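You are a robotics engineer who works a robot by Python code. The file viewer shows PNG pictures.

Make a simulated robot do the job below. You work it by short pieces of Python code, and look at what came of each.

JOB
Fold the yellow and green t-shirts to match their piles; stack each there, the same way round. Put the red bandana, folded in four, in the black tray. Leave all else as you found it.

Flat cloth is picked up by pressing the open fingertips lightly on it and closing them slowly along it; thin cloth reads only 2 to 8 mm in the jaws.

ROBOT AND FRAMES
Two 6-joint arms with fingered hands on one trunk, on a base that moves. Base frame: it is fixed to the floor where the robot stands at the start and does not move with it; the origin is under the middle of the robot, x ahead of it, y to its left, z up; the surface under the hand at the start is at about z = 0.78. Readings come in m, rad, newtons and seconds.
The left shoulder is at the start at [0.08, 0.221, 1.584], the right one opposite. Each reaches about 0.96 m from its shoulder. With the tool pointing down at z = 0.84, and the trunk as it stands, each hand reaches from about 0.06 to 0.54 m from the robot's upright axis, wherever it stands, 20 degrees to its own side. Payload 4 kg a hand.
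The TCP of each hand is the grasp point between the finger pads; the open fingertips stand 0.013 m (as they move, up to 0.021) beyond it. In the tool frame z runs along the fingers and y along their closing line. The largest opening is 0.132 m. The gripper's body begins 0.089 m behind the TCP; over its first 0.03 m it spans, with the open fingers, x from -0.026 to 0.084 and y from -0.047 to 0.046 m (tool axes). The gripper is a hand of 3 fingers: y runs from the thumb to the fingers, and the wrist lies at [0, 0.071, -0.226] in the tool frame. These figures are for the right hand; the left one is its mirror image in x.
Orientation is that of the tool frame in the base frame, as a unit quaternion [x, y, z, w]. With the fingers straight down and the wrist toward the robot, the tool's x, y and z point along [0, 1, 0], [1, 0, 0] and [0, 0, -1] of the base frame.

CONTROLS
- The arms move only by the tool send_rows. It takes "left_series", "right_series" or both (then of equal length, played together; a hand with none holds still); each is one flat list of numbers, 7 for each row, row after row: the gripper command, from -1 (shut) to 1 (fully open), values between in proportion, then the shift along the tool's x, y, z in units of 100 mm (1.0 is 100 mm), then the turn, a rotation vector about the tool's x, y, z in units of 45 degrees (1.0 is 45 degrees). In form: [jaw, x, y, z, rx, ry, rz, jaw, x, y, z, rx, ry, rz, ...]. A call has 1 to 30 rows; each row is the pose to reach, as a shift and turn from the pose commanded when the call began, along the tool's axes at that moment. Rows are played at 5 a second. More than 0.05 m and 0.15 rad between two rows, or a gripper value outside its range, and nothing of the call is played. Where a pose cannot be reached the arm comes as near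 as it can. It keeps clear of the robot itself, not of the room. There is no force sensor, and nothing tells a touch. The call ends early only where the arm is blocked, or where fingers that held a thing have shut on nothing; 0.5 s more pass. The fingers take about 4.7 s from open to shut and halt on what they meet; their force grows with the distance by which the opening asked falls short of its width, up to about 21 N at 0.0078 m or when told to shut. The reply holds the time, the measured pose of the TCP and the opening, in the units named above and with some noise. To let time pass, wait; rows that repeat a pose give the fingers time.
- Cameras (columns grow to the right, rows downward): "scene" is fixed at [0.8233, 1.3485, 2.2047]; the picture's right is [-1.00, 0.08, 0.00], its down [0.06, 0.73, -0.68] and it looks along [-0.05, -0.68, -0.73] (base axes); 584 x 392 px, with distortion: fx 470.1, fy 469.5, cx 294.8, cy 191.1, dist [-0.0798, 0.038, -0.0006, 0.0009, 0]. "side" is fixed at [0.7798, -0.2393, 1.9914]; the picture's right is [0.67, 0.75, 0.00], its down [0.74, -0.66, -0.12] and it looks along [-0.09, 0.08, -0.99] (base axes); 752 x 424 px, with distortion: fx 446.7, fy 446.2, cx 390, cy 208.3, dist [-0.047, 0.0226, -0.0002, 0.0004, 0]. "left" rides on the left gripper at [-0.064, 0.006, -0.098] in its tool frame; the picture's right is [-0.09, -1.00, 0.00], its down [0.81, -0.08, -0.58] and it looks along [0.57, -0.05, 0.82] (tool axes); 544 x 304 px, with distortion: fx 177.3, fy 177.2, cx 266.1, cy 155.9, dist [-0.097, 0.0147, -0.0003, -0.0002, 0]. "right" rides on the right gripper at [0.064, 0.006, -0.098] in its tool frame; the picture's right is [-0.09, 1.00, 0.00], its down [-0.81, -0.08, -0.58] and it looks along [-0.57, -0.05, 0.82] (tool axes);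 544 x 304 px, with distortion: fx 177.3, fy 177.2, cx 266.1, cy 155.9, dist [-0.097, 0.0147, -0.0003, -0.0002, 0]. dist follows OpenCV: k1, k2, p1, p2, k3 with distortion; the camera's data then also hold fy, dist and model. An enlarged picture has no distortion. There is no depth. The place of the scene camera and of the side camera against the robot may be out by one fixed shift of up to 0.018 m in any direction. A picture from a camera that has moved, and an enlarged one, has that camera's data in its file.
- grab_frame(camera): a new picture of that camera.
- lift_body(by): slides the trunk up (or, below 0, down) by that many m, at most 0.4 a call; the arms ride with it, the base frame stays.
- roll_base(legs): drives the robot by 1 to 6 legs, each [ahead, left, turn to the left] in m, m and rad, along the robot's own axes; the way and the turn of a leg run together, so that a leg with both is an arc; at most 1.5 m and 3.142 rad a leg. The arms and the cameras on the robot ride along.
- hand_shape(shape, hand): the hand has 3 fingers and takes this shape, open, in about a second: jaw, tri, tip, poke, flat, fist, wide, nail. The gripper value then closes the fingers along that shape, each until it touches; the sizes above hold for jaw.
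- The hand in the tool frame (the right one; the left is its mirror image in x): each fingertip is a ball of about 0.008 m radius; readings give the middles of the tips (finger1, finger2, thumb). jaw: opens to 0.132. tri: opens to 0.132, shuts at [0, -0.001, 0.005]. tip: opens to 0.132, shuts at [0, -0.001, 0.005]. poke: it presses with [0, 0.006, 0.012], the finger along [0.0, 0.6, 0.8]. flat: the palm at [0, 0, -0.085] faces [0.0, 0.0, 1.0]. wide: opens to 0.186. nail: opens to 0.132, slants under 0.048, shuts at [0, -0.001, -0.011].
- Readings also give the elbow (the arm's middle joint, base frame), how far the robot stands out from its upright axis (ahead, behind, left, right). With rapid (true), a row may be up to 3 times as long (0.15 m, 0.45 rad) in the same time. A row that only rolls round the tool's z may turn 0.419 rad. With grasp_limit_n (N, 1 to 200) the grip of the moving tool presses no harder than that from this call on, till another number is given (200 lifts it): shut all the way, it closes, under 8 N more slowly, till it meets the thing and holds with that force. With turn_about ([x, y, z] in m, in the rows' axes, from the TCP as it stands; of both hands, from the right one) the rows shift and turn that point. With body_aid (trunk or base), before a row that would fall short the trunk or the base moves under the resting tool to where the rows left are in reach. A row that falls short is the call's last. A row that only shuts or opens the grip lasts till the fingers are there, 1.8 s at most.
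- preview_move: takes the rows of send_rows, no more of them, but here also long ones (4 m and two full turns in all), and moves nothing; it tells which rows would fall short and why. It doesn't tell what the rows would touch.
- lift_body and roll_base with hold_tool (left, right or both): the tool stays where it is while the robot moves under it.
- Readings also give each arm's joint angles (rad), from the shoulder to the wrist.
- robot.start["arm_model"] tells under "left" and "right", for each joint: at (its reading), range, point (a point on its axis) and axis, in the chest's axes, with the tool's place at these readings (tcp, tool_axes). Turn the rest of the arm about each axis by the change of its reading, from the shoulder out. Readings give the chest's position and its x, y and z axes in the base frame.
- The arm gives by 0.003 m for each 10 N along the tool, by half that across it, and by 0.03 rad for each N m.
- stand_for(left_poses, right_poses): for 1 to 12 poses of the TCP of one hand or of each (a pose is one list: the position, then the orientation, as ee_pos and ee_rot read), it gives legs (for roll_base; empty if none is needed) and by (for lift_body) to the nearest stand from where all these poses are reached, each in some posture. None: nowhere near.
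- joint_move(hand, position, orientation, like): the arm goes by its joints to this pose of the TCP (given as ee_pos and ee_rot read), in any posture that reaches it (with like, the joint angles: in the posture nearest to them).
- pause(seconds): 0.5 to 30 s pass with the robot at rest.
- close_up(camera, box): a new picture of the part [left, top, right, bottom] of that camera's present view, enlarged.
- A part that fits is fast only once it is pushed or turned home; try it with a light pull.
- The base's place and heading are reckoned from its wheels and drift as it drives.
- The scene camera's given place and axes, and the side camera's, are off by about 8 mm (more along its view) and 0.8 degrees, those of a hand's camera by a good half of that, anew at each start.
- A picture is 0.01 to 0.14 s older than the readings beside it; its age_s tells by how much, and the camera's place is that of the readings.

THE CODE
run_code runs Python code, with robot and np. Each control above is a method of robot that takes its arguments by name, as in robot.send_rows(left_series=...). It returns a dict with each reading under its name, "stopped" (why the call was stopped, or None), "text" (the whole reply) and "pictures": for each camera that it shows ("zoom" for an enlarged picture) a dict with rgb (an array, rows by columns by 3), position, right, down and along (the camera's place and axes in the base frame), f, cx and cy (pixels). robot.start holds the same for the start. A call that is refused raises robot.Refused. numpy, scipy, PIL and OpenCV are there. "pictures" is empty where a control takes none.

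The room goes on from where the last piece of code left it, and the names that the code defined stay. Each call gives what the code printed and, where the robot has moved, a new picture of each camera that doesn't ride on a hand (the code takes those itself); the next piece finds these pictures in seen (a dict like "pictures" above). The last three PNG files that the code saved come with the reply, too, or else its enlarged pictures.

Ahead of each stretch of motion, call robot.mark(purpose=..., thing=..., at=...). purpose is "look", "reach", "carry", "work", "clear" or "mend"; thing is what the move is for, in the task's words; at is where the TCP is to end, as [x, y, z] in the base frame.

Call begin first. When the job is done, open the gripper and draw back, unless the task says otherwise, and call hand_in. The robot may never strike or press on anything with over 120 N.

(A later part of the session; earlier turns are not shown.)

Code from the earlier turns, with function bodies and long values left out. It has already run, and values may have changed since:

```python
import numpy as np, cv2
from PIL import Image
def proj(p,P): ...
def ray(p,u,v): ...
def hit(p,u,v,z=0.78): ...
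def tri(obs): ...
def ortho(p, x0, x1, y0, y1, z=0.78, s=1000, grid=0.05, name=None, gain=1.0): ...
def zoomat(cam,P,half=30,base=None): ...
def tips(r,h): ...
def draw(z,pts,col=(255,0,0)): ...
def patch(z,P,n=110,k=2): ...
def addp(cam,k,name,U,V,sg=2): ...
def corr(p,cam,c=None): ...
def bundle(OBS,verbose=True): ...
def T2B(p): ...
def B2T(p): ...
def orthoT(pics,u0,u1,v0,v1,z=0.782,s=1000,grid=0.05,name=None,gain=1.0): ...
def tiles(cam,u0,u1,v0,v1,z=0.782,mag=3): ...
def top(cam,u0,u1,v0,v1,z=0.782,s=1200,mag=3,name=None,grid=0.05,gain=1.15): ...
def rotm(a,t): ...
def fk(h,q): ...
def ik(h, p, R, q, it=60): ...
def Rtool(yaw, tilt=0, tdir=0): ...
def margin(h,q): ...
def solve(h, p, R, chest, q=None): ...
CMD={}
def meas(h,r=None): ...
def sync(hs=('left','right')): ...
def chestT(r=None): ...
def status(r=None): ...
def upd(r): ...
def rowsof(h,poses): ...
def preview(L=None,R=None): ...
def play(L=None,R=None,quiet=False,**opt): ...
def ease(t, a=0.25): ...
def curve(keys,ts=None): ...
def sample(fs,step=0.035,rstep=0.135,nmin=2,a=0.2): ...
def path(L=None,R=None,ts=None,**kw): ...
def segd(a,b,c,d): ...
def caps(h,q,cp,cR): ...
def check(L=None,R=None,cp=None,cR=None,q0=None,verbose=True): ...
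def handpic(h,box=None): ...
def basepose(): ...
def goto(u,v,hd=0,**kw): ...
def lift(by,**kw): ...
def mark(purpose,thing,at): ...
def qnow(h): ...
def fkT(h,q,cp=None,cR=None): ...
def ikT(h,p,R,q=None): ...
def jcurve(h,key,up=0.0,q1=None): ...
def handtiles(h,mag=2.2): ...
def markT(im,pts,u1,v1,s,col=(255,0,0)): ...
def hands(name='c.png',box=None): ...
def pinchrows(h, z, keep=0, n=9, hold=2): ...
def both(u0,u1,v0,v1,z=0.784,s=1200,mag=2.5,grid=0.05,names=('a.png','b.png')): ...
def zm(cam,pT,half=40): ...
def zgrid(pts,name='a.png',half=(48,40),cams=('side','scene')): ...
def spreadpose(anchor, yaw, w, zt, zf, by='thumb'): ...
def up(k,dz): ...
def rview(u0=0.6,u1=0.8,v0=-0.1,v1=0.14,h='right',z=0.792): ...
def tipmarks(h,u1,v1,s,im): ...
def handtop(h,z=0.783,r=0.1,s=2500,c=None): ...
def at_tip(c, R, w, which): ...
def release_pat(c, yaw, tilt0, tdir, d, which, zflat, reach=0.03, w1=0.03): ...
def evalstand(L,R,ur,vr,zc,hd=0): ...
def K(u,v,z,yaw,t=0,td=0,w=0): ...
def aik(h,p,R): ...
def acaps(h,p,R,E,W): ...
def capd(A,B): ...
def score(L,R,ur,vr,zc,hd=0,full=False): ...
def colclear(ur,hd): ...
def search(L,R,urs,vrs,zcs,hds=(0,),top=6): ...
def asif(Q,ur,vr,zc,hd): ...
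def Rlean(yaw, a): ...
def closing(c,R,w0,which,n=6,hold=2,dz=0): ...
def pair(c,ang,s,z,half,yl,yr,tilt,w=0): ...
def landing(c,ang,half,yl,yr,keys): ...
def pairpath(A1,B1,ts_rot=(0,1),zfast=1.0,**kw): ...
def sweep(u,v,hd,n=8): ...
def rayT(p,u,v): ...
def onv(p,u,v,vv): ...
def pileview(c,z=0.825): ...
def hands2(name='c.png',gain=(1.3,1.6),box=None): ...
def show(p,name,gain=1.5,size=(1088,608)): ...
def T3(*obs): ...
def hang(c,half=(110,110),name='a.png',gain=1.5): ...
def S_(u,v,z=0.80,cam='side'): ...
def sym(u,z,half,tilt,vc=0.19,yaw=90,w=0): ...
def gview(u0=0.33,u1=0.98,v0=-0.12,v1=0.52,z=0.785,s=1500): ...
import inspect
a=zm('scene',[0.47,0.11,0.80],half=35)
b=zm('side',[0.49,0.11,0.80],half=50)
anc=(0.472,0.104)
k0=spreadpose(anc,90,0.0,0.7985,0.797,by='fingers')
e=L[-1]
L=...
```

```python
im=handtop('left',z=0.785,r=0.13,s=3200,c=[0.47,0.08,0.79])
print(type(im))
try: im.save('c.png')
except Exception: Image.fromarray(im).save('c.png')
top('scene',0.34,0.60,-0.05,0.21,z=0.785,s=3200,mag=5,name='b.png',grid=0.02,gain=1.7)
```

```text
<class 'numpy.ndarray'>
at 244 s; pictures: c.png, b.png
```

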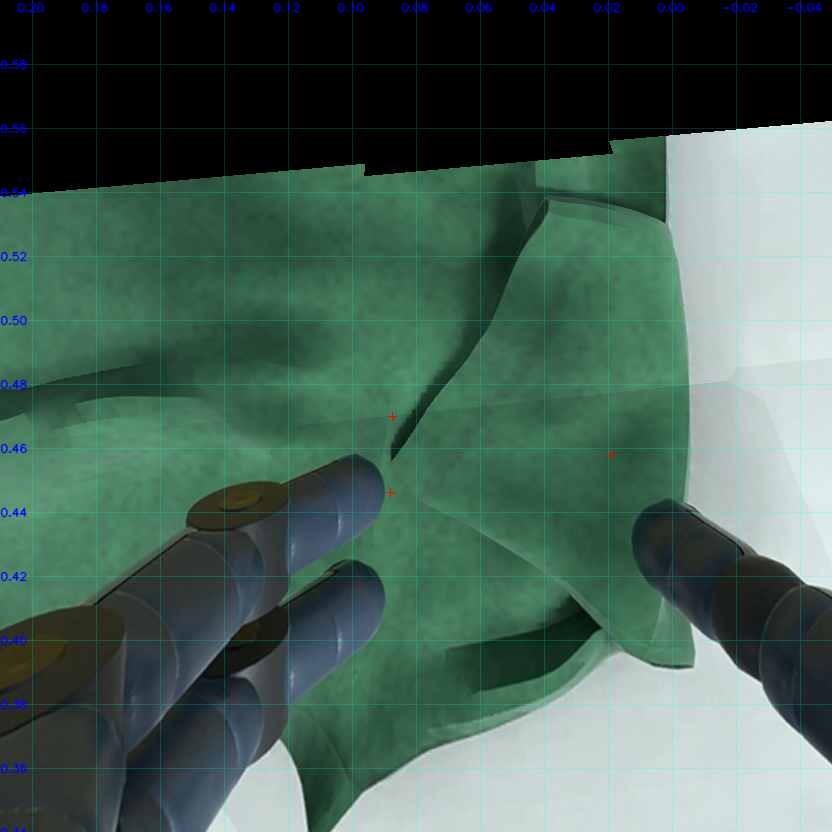

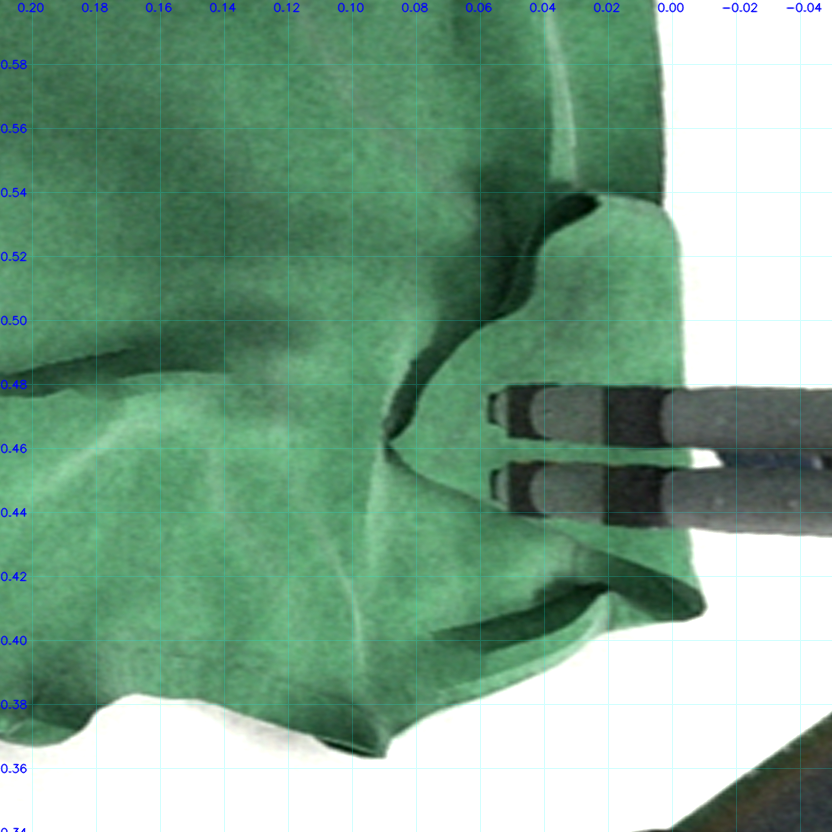

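```python
mark('reach','green t-shirt, right shoulder edge',[0.447,0.025,0.795])
w=0.035
kp=spreadpose((0.447,0.037),90,w,0.7888,0.7935,by='fingers');print(kp[0])
L,_=path(L=[up(kp,0.014),kp],step=0.016,nmin=5)
L+=[kp]
check(L,None)
play(L,None)
Rk=kp[1]
L=closing([0.447,0.037,0.7935],Rk,w,'fingers',n=7,hold=2)
print([np.round(x[0],4) for x in L[::3]])
play(L,None)
mark('work','green t-shirt: fold the right side in',[0.447,0.105,0.805])
L,R=path(L=[K(0.447,0.031,0.815,90,0,0,0)],R=[K(0.753,0.040,0.818,-90,0,0,0)],step=0.008,nmin=3)
play(L,R)
hands2(gain=(1.5,1.9))
gview(0.30,0.86,-0.06,0.44,0.785,1500)
```

```text
[0.447      0.01104109 0.79561536]
n 8 {'left': 'err 0.0002 marg 0.48@(4, 5) dq 0.05', 'right': 'err 0.0000 marg 9.00@None dq 0.00'} arms 0.012 zmin 0.875 umax 0.838
t=245.4 stopped: None chest [0.179 0.167 1.47 ] hd 0.1
  left [0.4473 0.0098 0.7973] err [ 0.3 -1.2  1.7] rot 0.001 w 0.034 tips [[-0.0122, 0.0258, 0.0056], [0.0128, 0.0263, 0.005], [-0.0001, -0.0247, 0.0049]] q [-1.06, 0.03, 1.46, 0.32, -1.0, 2.52]
  right [0.7531 0.0426 0.8125] err [ 0.1 -0.4 -0.5] rot 0.005 w 0.0 tips [[0.0118, 0.0048, 0.0049], [-0.012, 0.0045, 0.006], [-0.0002, -0.0071, 0.0025]] q [-0.05, 0.35, 1.06, 0.7, -1.42, 1.51]
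[array([0.447 , 0.0136, 0.7956]), array([0.447 , 0.021 , 0.7966]), array([0.447 , 0.0275, 0.7974])]
t=247.7 stopped: None chest [0.179 0.167 1.47 ] hd 0.1
  left [0.4467 0.0271 0.7975] err [-0.3 -0.4  0.1] rot 0.001 w 0.0095 tips [[-0.0119, 0.0093, 0.0037], [0.0118, 0.0091, 0.0023], [-0.0002, -0.0067, -0.0004]] q [-1.04, -0.01, 1.51, 0.33, -1.01, 2.5]
  right [0.7532 0.0426 0.8124] err [ 0.2 -0.4 -0.6] rot 0.005 w 0.0 tips [[0.0118, 0.0048, 0.0049], [-0.012, 0.0045, 0.006], [-0.0002, -0.0071, 0.0025]] q [-0.05, 0.35, 1.06, 0.7, -1.42, 1.51]
t=248.8 stopped: None chest [0.179 0.167 1.47 ] hd 0.1
  left [0.4476 0.0309 0.8154] err [ 0.6 -0.1  0.4] rot 0.004 w 0.0087 tips [[-0.012, 0.0082, 0.0039], [0.0118, 0.0091, 0.0023], [-0.0001, -0.0076, 0.0006]] q [-0.98, -0.09, 1.62, 0.45, -0.97, 2.4]
  right [0.7534 0.0401 0.8182] err [0.4 0.1 0.2] rot 0.004 w 0.0 tips [[0.0118, 0.0048, 0.0049], [-0.012, 0.0045, 0.006], [-0.0002, -0.0071, 0.0025]] q [-0.04, 0.34, 1.09, 0.7, -1.43, 1.52]
at 249 s; pictures: scene, side, c.png, a.png, b.png
```

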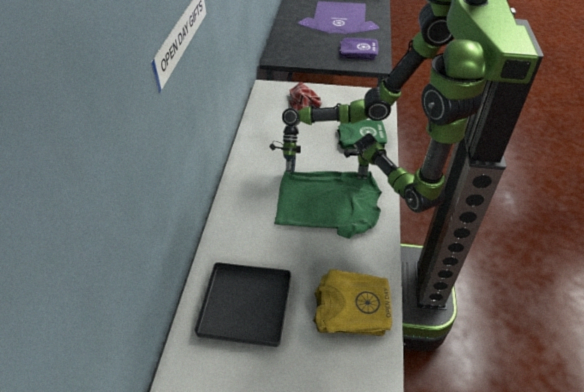

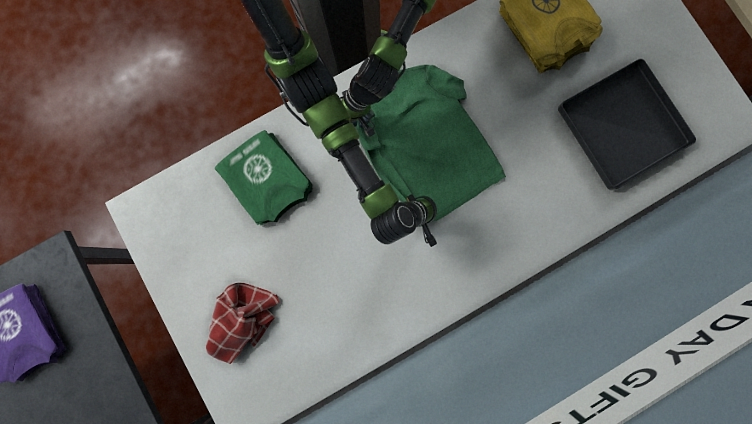

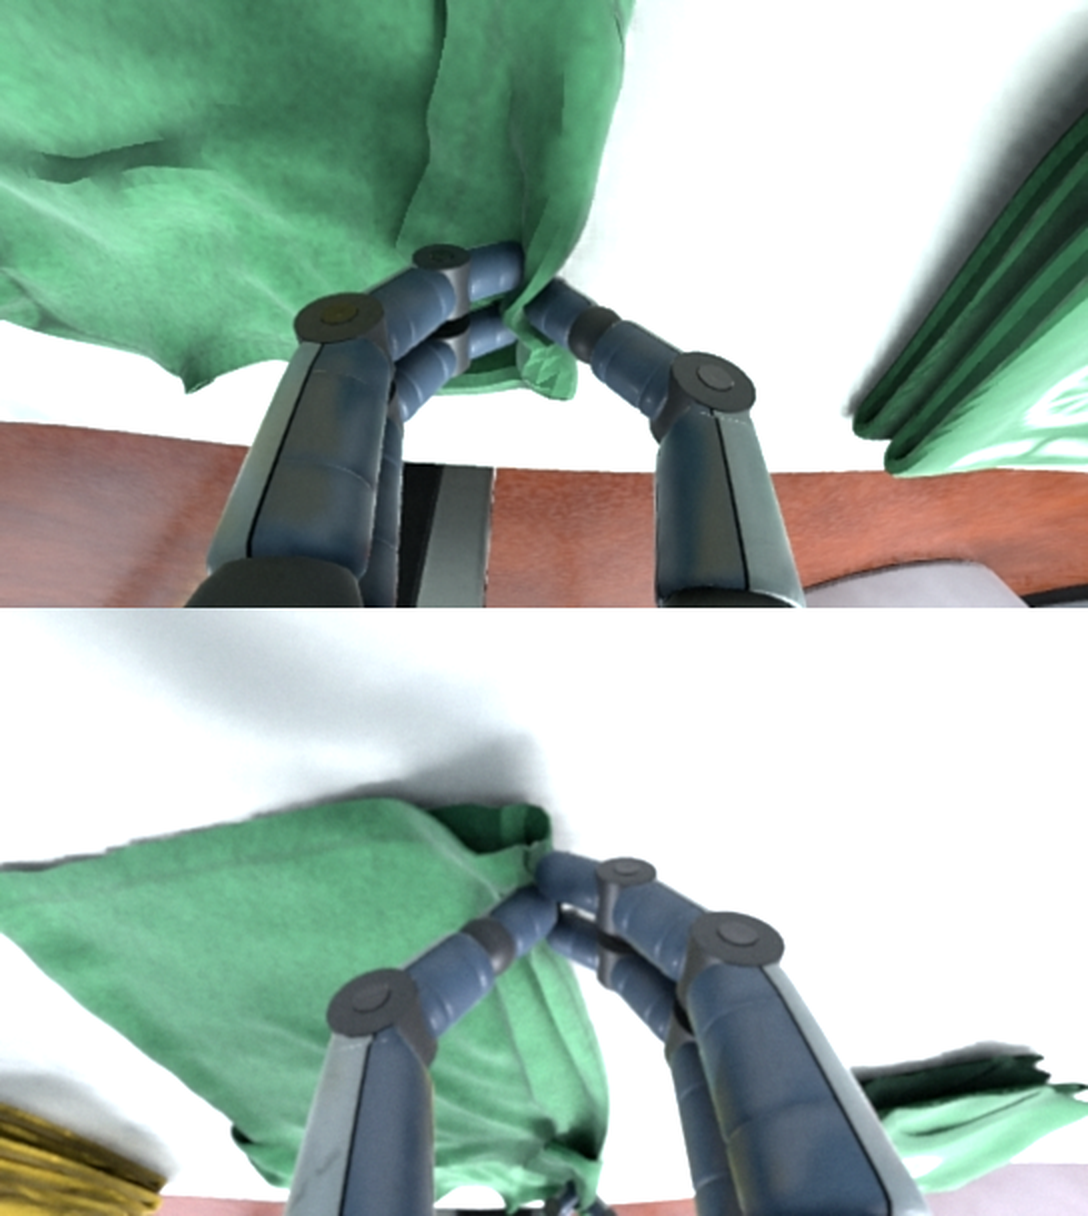

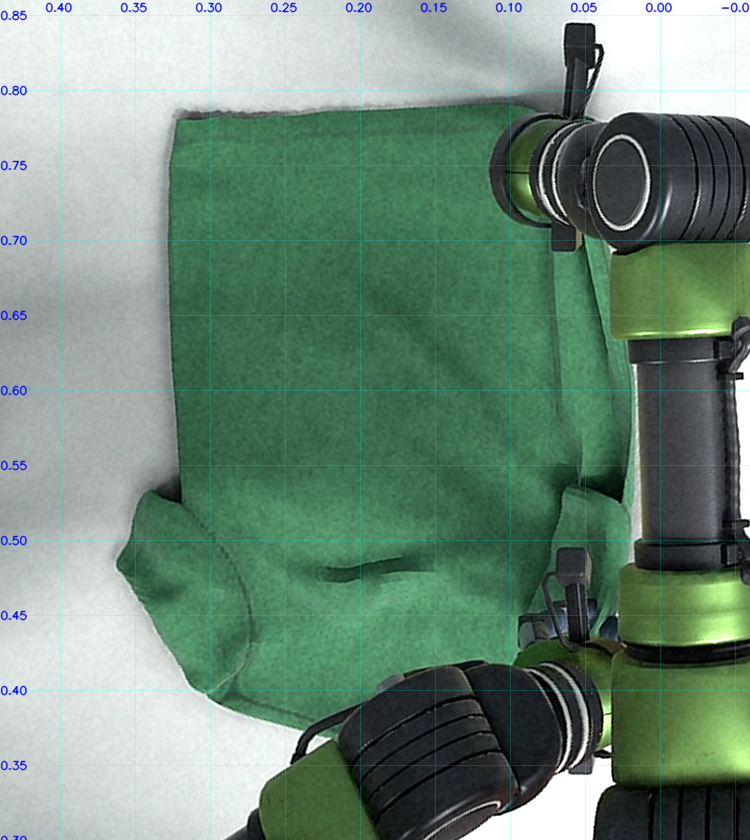

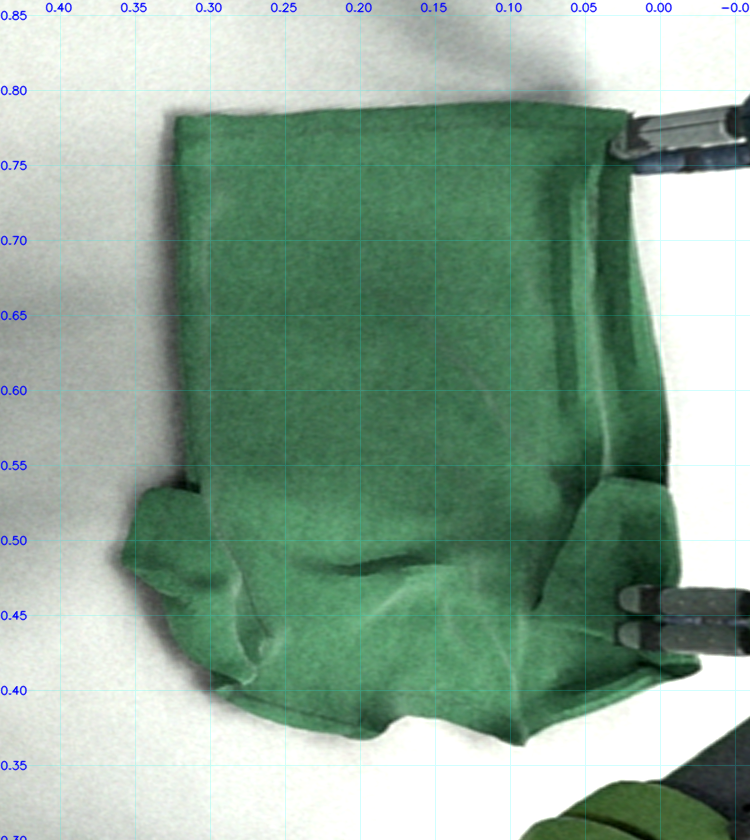

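```python
L,R=path(L=[K(0.445,0.044,0.833,90,6,-90),K(0.444,0.066,0.842,90,12,-90)],R=[K(0.755,0.052,0.836,-90,6,-90),K(0.757,0.076,0.845,-90,12,-90)],step=0.012,nmin=6)
check(L,R);print(preview(L,R)[:100])
play(L,R)
hands2(gain=(1.5,1.9))
gview(0.30,0.86,-0.06,0.44,0.785,1500)
```

```text
n 6 {'left': 'err 0.0001 marg 0.61@(0, 5) dq 0.07', 'right': 'err 0.0001 marg 0.56@(2, 4) dq 0.05'} arms 0.054 zmin 0.899 umax 0.845
every row is in reach
left fingertips at the last pose, as now bent (base frame): [[0.461, -0.024, 0
t=250.6 stopped: None chest [0.179 0.168 1.47 ] hd 0.1
  left [0.4449 0.0666 0.8421] err [0.9 0.6 0.1] rot 0.003 w 0.0085 tips [[-0.012, 0.0082, 0.0039], [0.0117, 0.0078, 0.0029], [-0.0001, -0.0076, 0.0006]] q [-0.83, -0.26, 1.8, 0.73, -0.92, 2.13]
  right [0.7579 0.0767 0.8445] err [ 0.9  0.7 -0.5] rot 0.006 w 0.0 tips [[0.0118, 0.0048, 0.0049], [-0.012, 0.0045, 0.006], [-0.0002, -0.0071, 0.0025]] q [-0.21, 0.37, 1.16, 0.48, -1.43, 1.74]
at 252 s; pictures: scene, side, c.png, a.png, b.png
```

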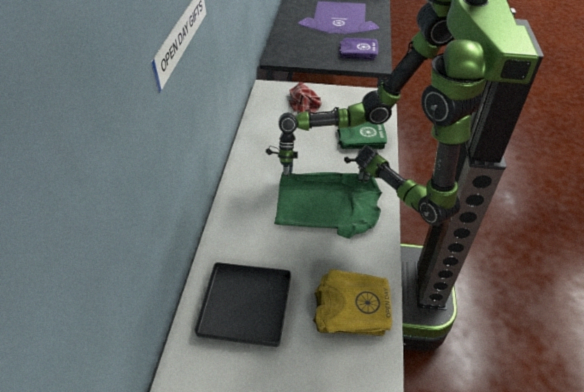

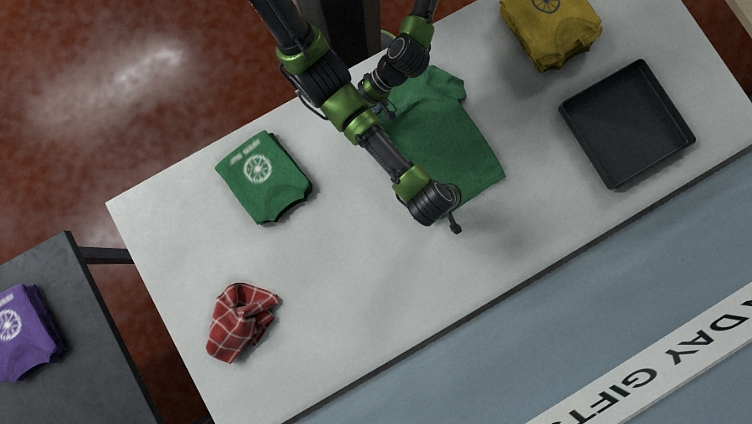

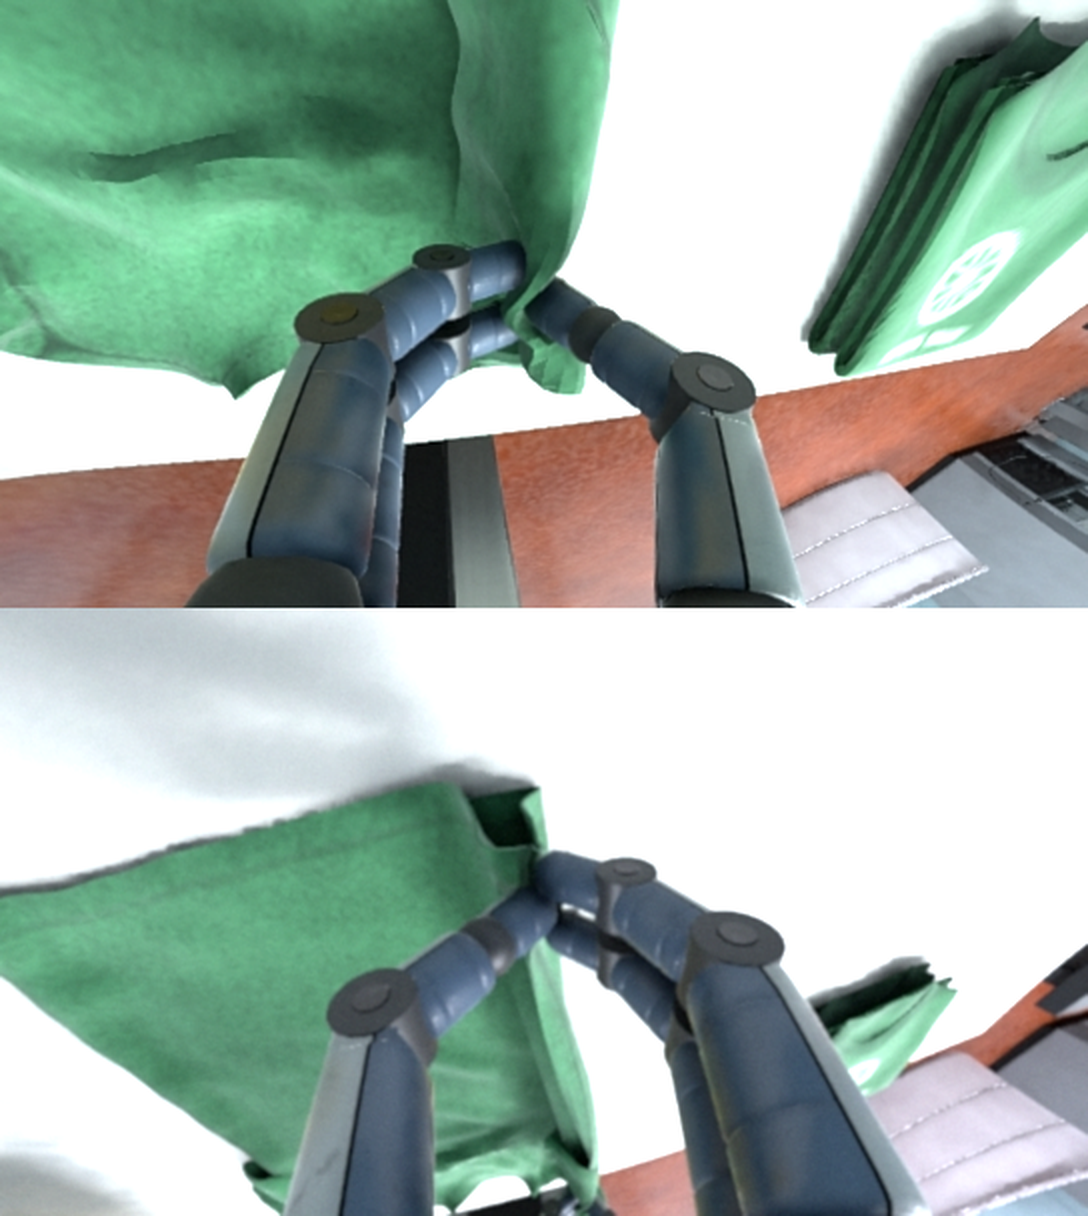

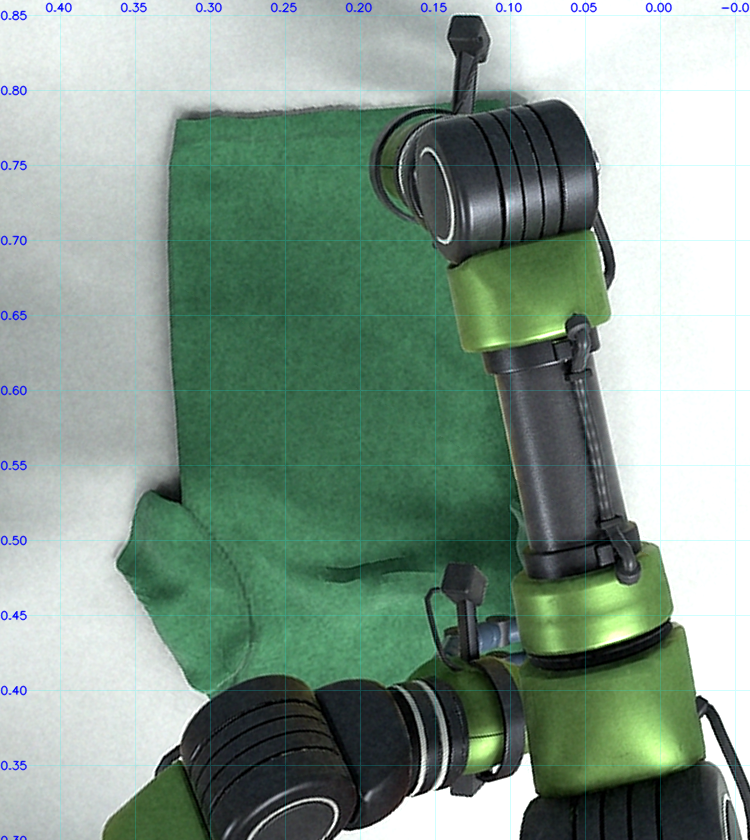

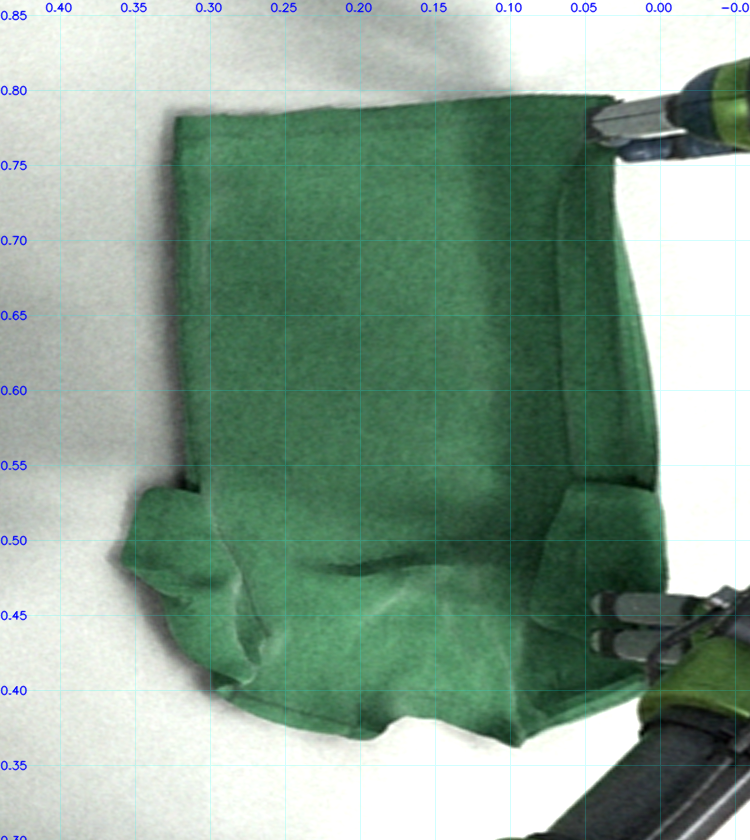

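```python
L,R=path(L=[K(0.443,0.090,0.836,90,19,-90),K(0.442,0.108,0.820,90,25,-90)],R=[K(0.759,0.104,0.836,-90,19,-90),K(0.760,0.124,0.815,-90,25,-90)],step=0.012,nmin=6)
check(L,R);print(preview(L,R)[:100])
play(L,R)
hands2(gain=(1.5,1.9))
gview(0.30,0.86,-0.06,0.44,0.785,1500)
```

```text
n 7 {'left': 'err 0.0001 marg 0.77@(1, 2) dq 0.10', 'right': 'err 0.0002 marg 0.58@(0, 4) dq 0.09'} arms 0.076 zmin 0.882 umax 0.848
every row is in reach
left fingertips at the last pose, as now bent (base frame): [[0.468, 0.016, 0.
t=258.9 stopped: None chest [0.178 0.168 1.47 ] hd 0.1
  left [0.4425 0.1082 0.8205] err [0.5 0.2 0.5] rot 0.003 w 0.0083 tips [[-0.0124, 0.0076, 0.0026], [0.0117, 0.0078, 0.0029], [-0.0001, -0.0076, 0.0006]] q [-0.58, -0.38, 1.73, 1.19, -0.96, 1.61]
  right [0.76   0.1245 0.8142] err [ 0.   0.5 -0.8] rot 0.003 w 0.0 tips [[0.0118, 0.0048, 0.0049], [-0.012, 0.0045, 0.006], [-0.0002, -0.0071, 0.0025]] q [-0.39, 0.52, 0.83, 0.25, -1.25, 1.9]
at 259 s; pictures: scene, side, c.png, a.png, b.png
```

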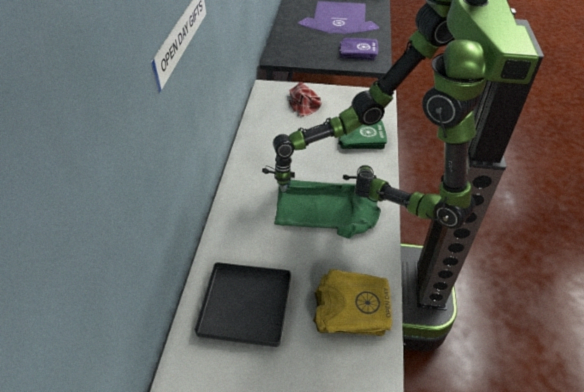

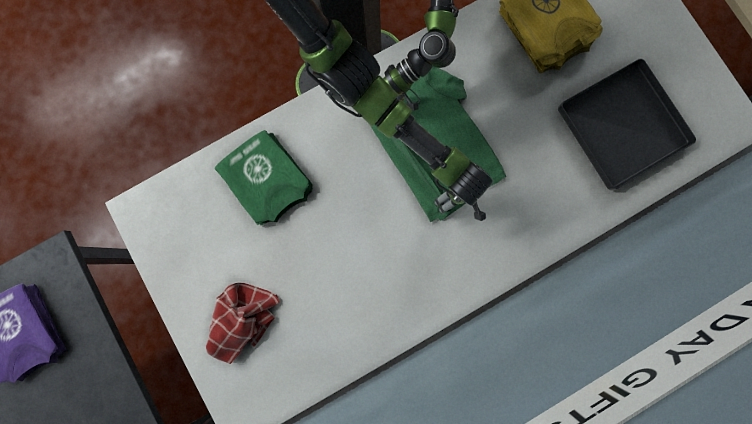

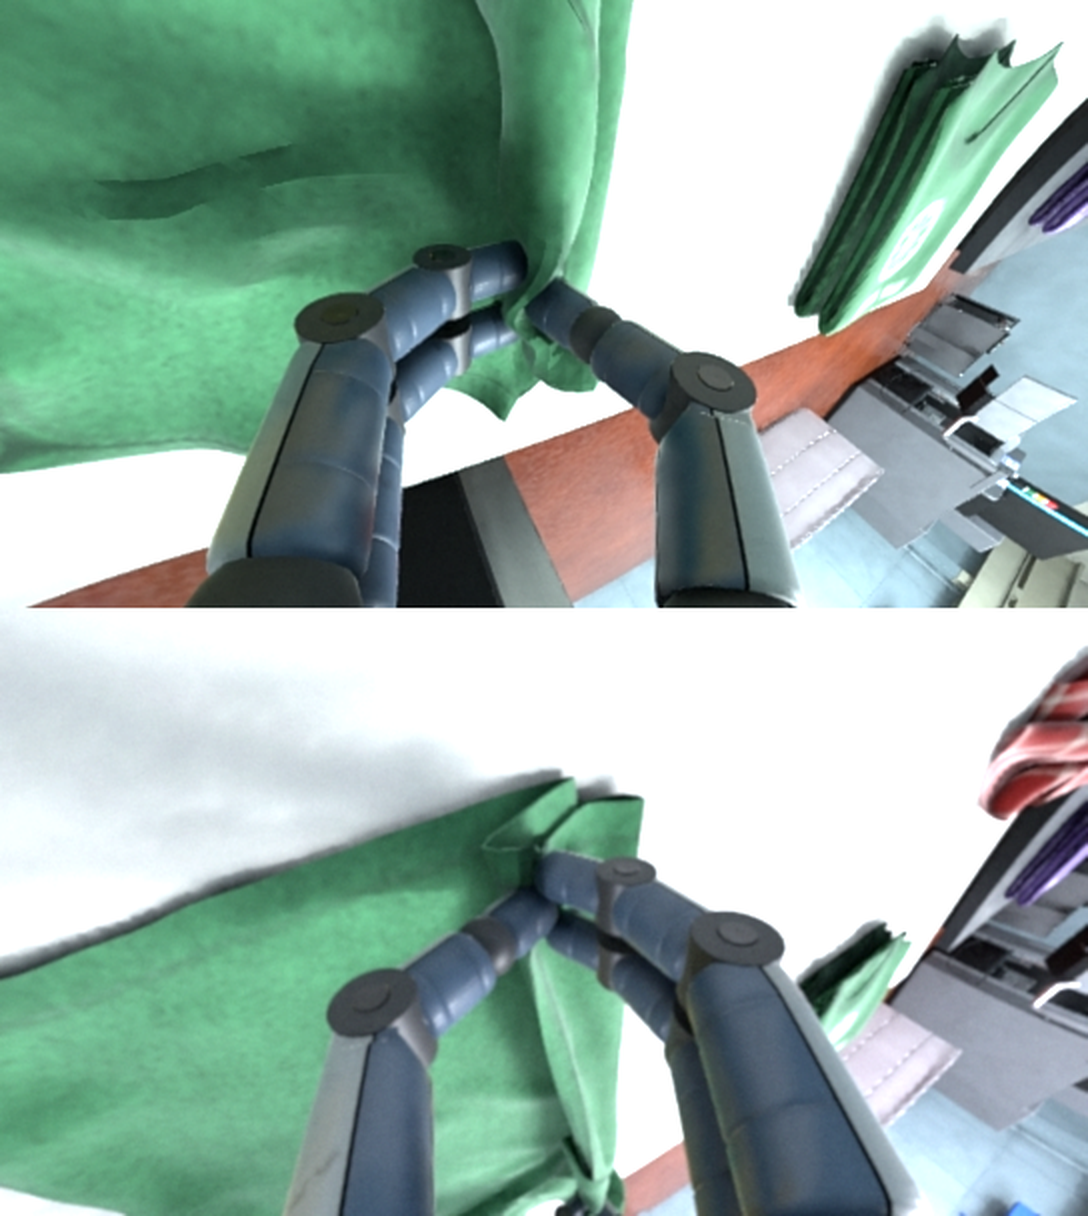

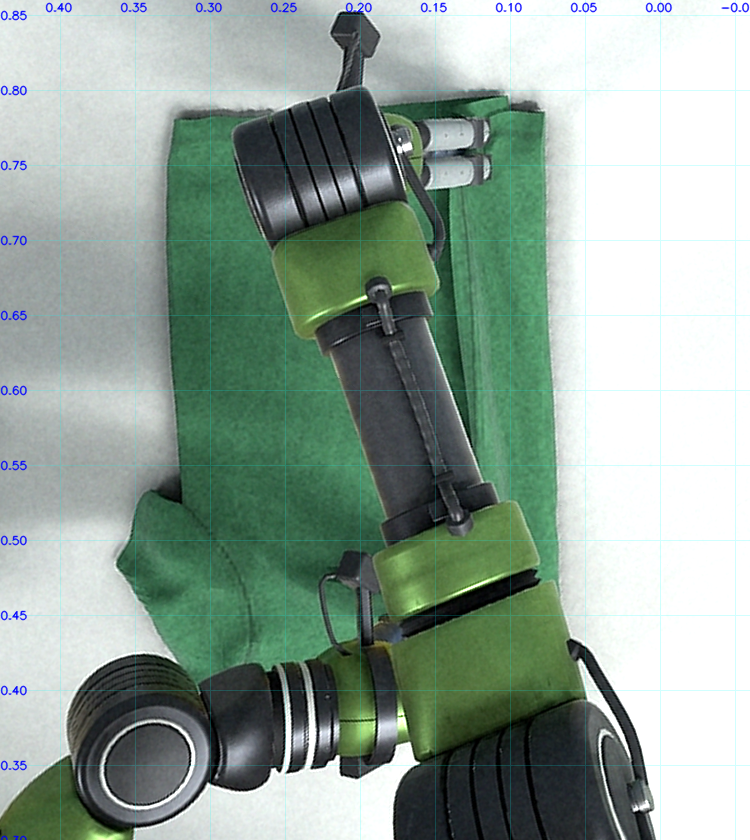

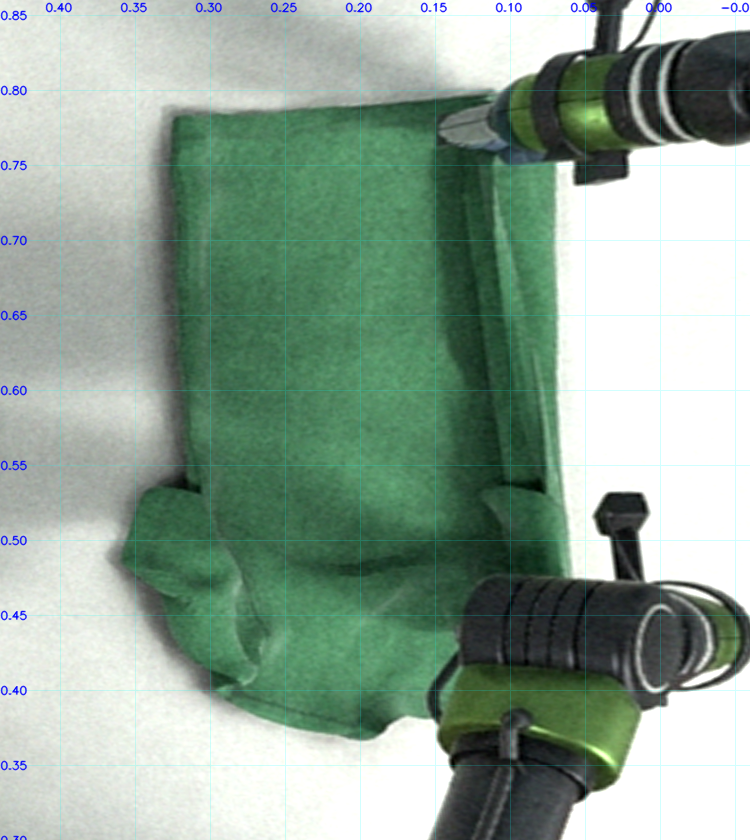

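```python
kl=K(0.442,0.118,0.807,90,25,-90);kr=K(0.760,0.134,0.799,-90,25,-90)
L,R=path(L=[kl],R=[kr],step=0.008,nmin=3)
cl=kl[0]+kl[1]@[0,-0.0105,0.0036];cr=kr[0]+kr[1]@[0,0.009,0.005]
print(cl,cr)
L+=release_pat(cl,90,25,-90,(0,1),'thumb',0.802,reach=0.02,w1=0.03)
R+=release_pat(cr,-90,25,-90,(0,1),'fingers',0.7945,reach=0.02,w1=0.03)
check(L,R);print(preview(L,R)[:60])
play(L,R)
hands2(gain=(1.5,1.9))
gview(0.30,0.86,-0.06,0.44,0.785,1500)
```

```text
[0.442      0.10696234 0.80817478] [0.76       0.12373014 0.79827203]
n 17 {'left': 'err 0.0002 marg 0.69@(16, 2) dq 0.10', 'right': 'err 0.0002 marg 0.64@(2, 2) dq 0.09'} arms 0.101 zmin 0.866 umax 0.848
every row is in reach
left fingertips at the last pose, as n
t=262.7 stopped: None chest [0.178 0.168 1.47 ] hd 0.1
  left [0.4415 0.1514 0.8309] err [-0.5 -0.1  0.3] rot 0.006 w 0.0309 tips [[-0.0116, 0.023, 0.0045], [0.0116, 0.0228, 0.0049], [-0.0001, -0.0244, 0.0041]] q [-0.73, -0.35, 1.89, 0.57, -1.1, 2.15]
  right [0.7598 0.1679 0.8243] err [-0.2  0.2 -0.2] rot 0.005 w 0.0299 tips [[0.0116, 0.0231, 0.0052], [-0.0118, 0.0227, 0.0055], [0.0001, -0.0237, 0.0038]] q [-0.29, 0.44, 0.96, 0.71, -1.25, 1.68]
at 263 s; pictures: scene, side, c.png, a.png, b.png
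```

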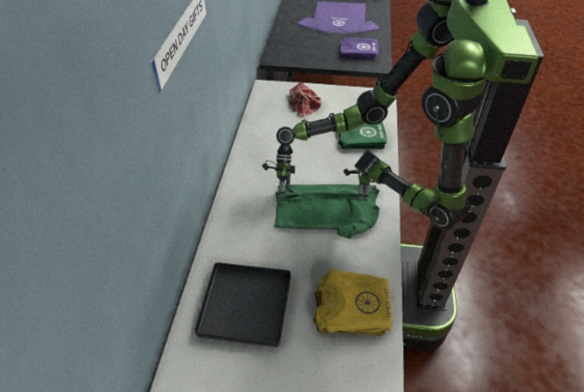

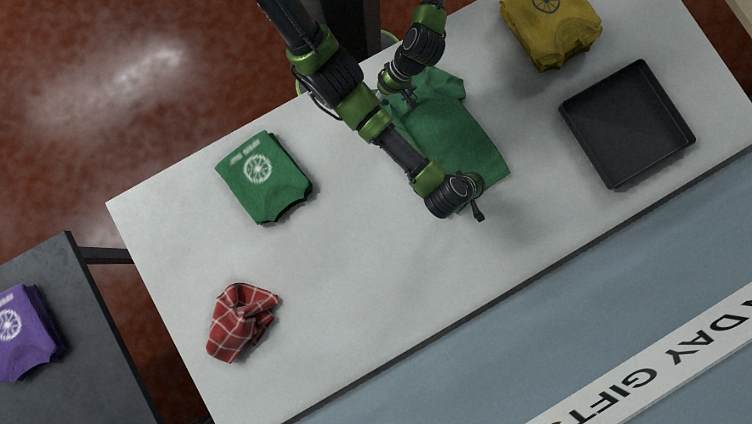

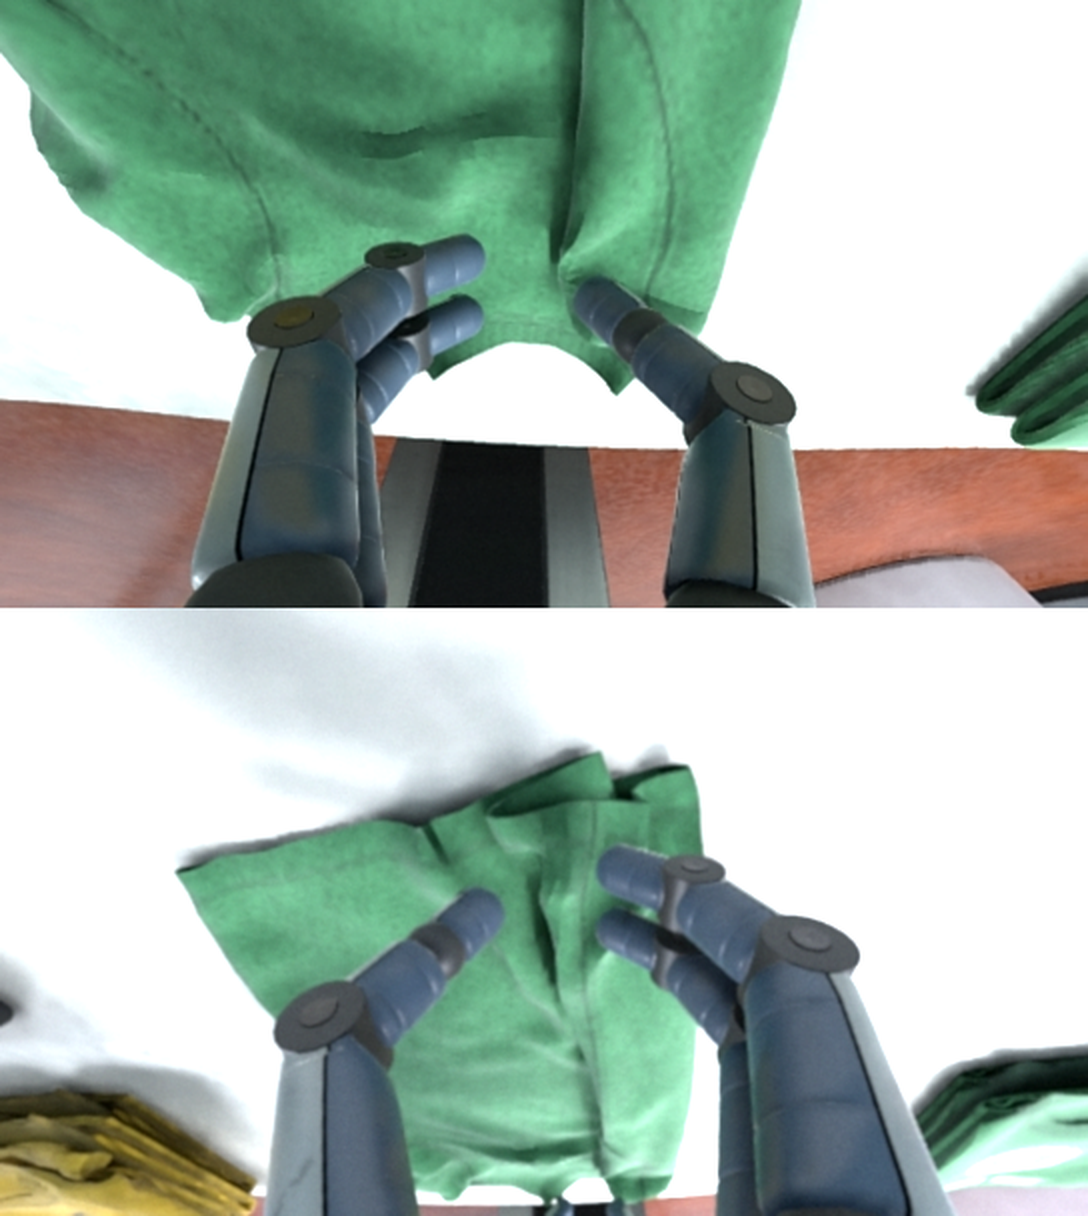

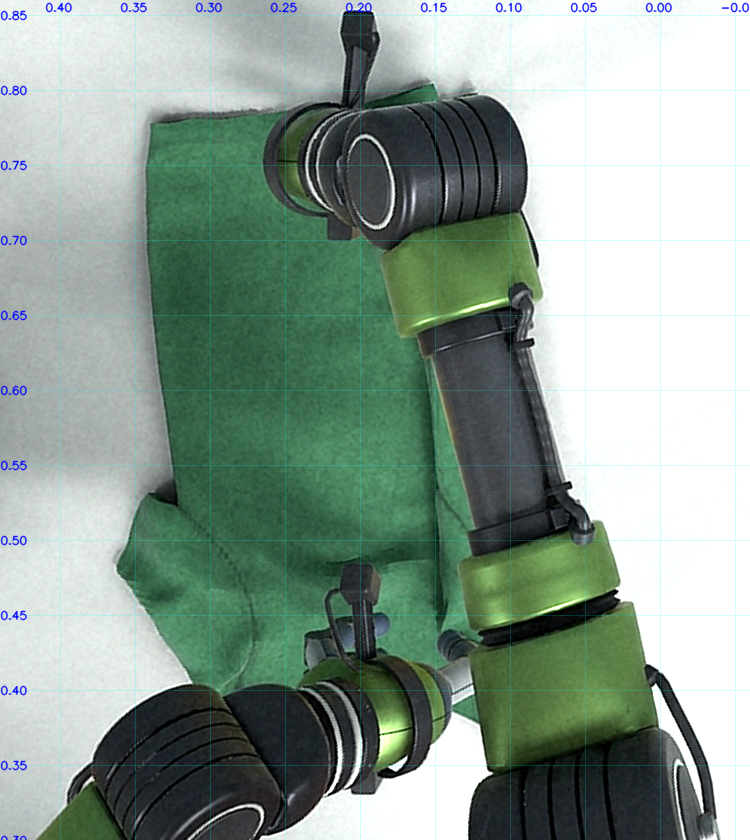

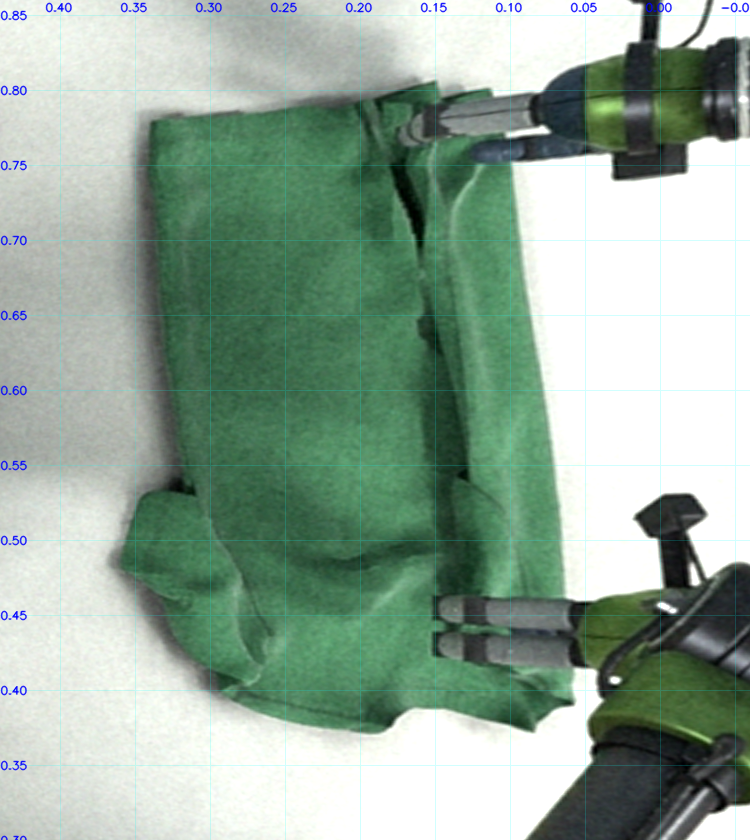

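```python
CMD['left'][2]=0.03;CMD['right'][2]=0.03
KL=[K(0.475,0.25,0.865,90,0,0,0.034),K(0.58,0.33,0.87,91,0,0,0.036),K(0.70,0.335,0.85,92,0,0,0.036),K(0.753,0.321,0.826,93,0,0,0.036)]
KR=[K(0.70,0.115,0.865,-90,0,0,0.034),K(0.57,0.095,0.875,-88,0,0,0.036),K(0.475,0.19,0.86,-84,0,0,0.036),K(0.460,0.320,0.83,-78,0,0,0.036)]
L,R=path(L=KL,R=KR,ts=[0,1,2,3,4.2],step=0.04)
check(L,R);print(preview(L,R)[:200])
for r in score(L,R,*chestT()[0],0,True): print(r)
```

```text
n 21 {'left': 'err 0.0001 marg 0.34@(9, 4) dq 0.12', 'right': 'err 0.0002 marg 0.46@(8, 4) dq 0.13'} arms 0.038 zmin 0.906 umax 0.847
every row is in reach
left fingertips at the last pose, as now bent (base frame): [[0.819, 0.178, 0.82], [0.795, 0.182, 0.82], [0.8, 0.133, 0.821]]
right fingertips at the last pose, as now bent (base
[(0.21, [-0.72, -0.34, 1.89, 0.57, -1.11, 2.15]), (0.33, [-0.28, 0.44, 0.95, 0.71, -1.26, 1.67]), 0.106]
[(0.2, [-0.69, -0.36, 1.91, 0.58, -1.13, 2.13]), (0.36, [-0.27, 0.42, 1.0, 0.7, -1.29, 1.68]), 0.111]
[(0.18, [-0.63, -0.38, 1.95, 0.59, -1.18, 2.08]), (0.4, [-0.26, 0.39, 1.08, 0.7, -1.33, 1.7]), 0.118]
[(0.16, [-0.54, -0.4, 1.99, 0.62, -1.24, 2.02]), (0.45, [-0.24, 0.33, 1.19, 0.69, -1.38, 1.72]), 0.127]
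[(0.15, [-0.43, -0.41, 2.02, 0.65, -1.33, 1.93]), (0.51, [-0.22, 0.27, 1.3, 0.69, -1.44, 1.74]), 0.143]
[(0.15, [-0.32, -0.4, 2.03, 0.67, -1.41, 1.85]), (0.45, [-0.21, 0.21, 1.41, 0.68, -1.48, 1.76]), 0.142]
[(0.15, [-0.2, -0.38, 2.01, 0.68, -1.49, 1.77]), (0.4, [-0.2, 0.13, 1.52, 0.68, -1.51, 1.77]), 0.138]
[(0.14, [-0.09, -0.32, 1.97, 0.69, -1.58, 1.7]), (0.34, [-0.21, 0.04, 1.64, 0.68, -1.54, 1.79]), 0.128]
[(0.18, [-0.01, -0.24, 1.91, 0.7, -1.64, 1.66]), (0.28, [-0.21, -0.06, 1.75, 0.68, -1.55, 1.79]), 0.125]
[(0.24, [0.03, -0.16, 1.84, 0.7, -1.67, 1.64]), (0.24, [-0.23, -0.14, 1.84, 0.68, -1.55, 1.8]), 0.131]
[(0.28, [0.03, -0.08, 1.76, 0.7, -1.66, 1.64]), (0.21, [-0.27, -0.21, 1.9, 0.68, -1.52, 1.82]), 0.134]
[(0.33, [0.03, 0.01, 1.65, 0.7, -1.64, 1.62]), (0.19, [-0.38, -0.26, 1.93, 0.66, -1.45, 1.88]), 0.139]
[(0.39, [0.03, 0.1, 1.53, 0.7, -1.62, 1.61]), (0.19, [-0.52, -0.28, 1.93, 0.64, -1.37, 1.96]), 0.142]
[(0.42, [0.03, 0.16, 1.43, 0.7, -1.59, 1.59]), (0.21, [-0.63, -0.26, 1.91, 0.61, -1.3, 2.03]), 0.127]
[(0.45, [0.03, 0.21, 1.35, 0.7, -1.56, 1.57]), (0.23, [-0.71, -0.23, 1.86, 0.6, -1.26, 2.08]), 0.108]
[(0.48, [0.02, 0.26, 1.27, 0.7, -1.53, 1.56]), (0.25, [-0.78, -0.19, 1.81, 0.58, -1.23, 2.11]), 0.091]
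[(0.46, [0.02, 0.3, 1.2, 0.7, -1.5, 1.55]), (0.29, [-0.84, -0.14, 1.74, 0.57, -1.19, 2.14]), 0.075]
[(0.44, [0.01, 0.32, 1.15, 0.7, -1.47, 1.54]), (0.32, [-0.89, -0.09, 1.68, 0.57, -1.16, 2.16]), 0.061]
[(0.42, [0.01, 0.33, 1.13, 0.7, -1.46, 1.54]), (0.32, [-0.92, -0.05, 1.63, 0.56, -1.14, 2.16]), 0.05]
[(0.42, [0.0, 0.34, 1.12, 0.7, -1.45, 1.54]), (0.33, [-0.93, -0.03, 1.59, 0.56, -1.13, 2.17]), 0.043]
[(0.42, [0.0, 0.34, 1.12, 0.7, -1.45, 1.54]), (0.33, [-0.94, -0.02, 1.58, 0.56, -1.13, 2.17]), 0.04]
at 263 s; pictures: scene, side
```

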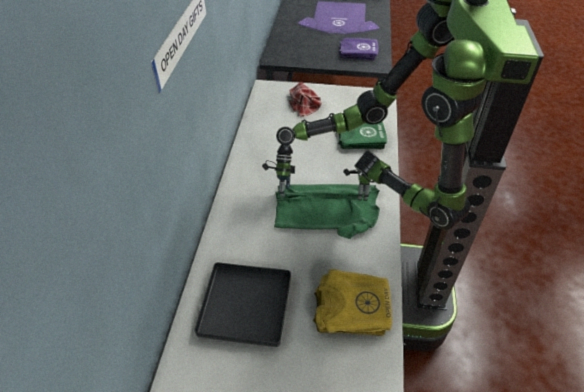

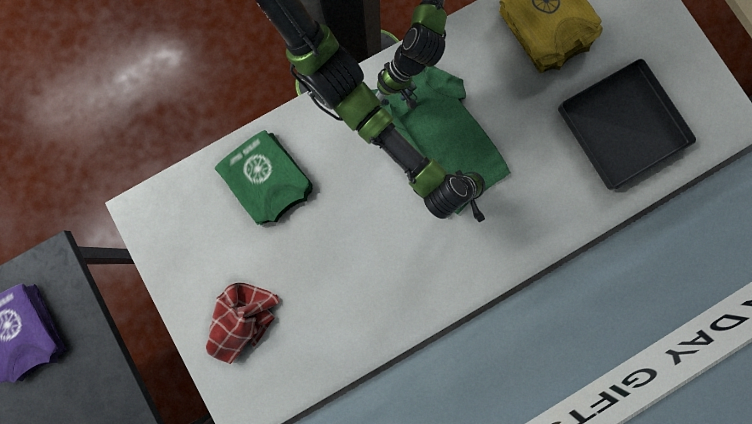

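```python
mark('reach','green t-shirt, left hem corner and left sleeve',[0.753,0.321,0.80])
play(L,R)
a=handtop('left',z=0.783,r=0.1,s=3000);b=handtop('right',z=0.784,r=0.1,s=3000)
Image.fromarray(np.hstack([np.clip(a*1.3,0,255),np.clip(b*1.3,0,255)]).astype(np.uint8)).save('c.png')
gview(0.30,0.86,-0.02,0.44,0.785,1500)
```

```text
t=267.7 stopped: None chest [0.179 0.169 1.47 ] hd 0.1
  left [0.7534 0.3203 0.8249] err [ 0.4 -0.7 -1.1] rot 0.007 w 0.0354 tips [[-0.0117, 0.0253, 0.0053], [0.0123, 0.026, 0.0053], [-0.0001, -0.0272, 0.0042]] q [0.0, 0.33, 1.13, 0.7, -1.46, 1.54]
  right [0.4599 0.3207 0.8288] err [-0.1  0.7 -1.2] rot 0.006 w 0.0348 tips [[0.0119, 0.0264, 0.0061], [-0.0127, 0.0248, 0.005], [-0.0003, -0.0265, 0.0049]] q [-0.95, -0.02, 1.58, 0.55, -1.12, 2.19]
at 268 s; pictures: scene, side, c.png, a.png, b.png
```

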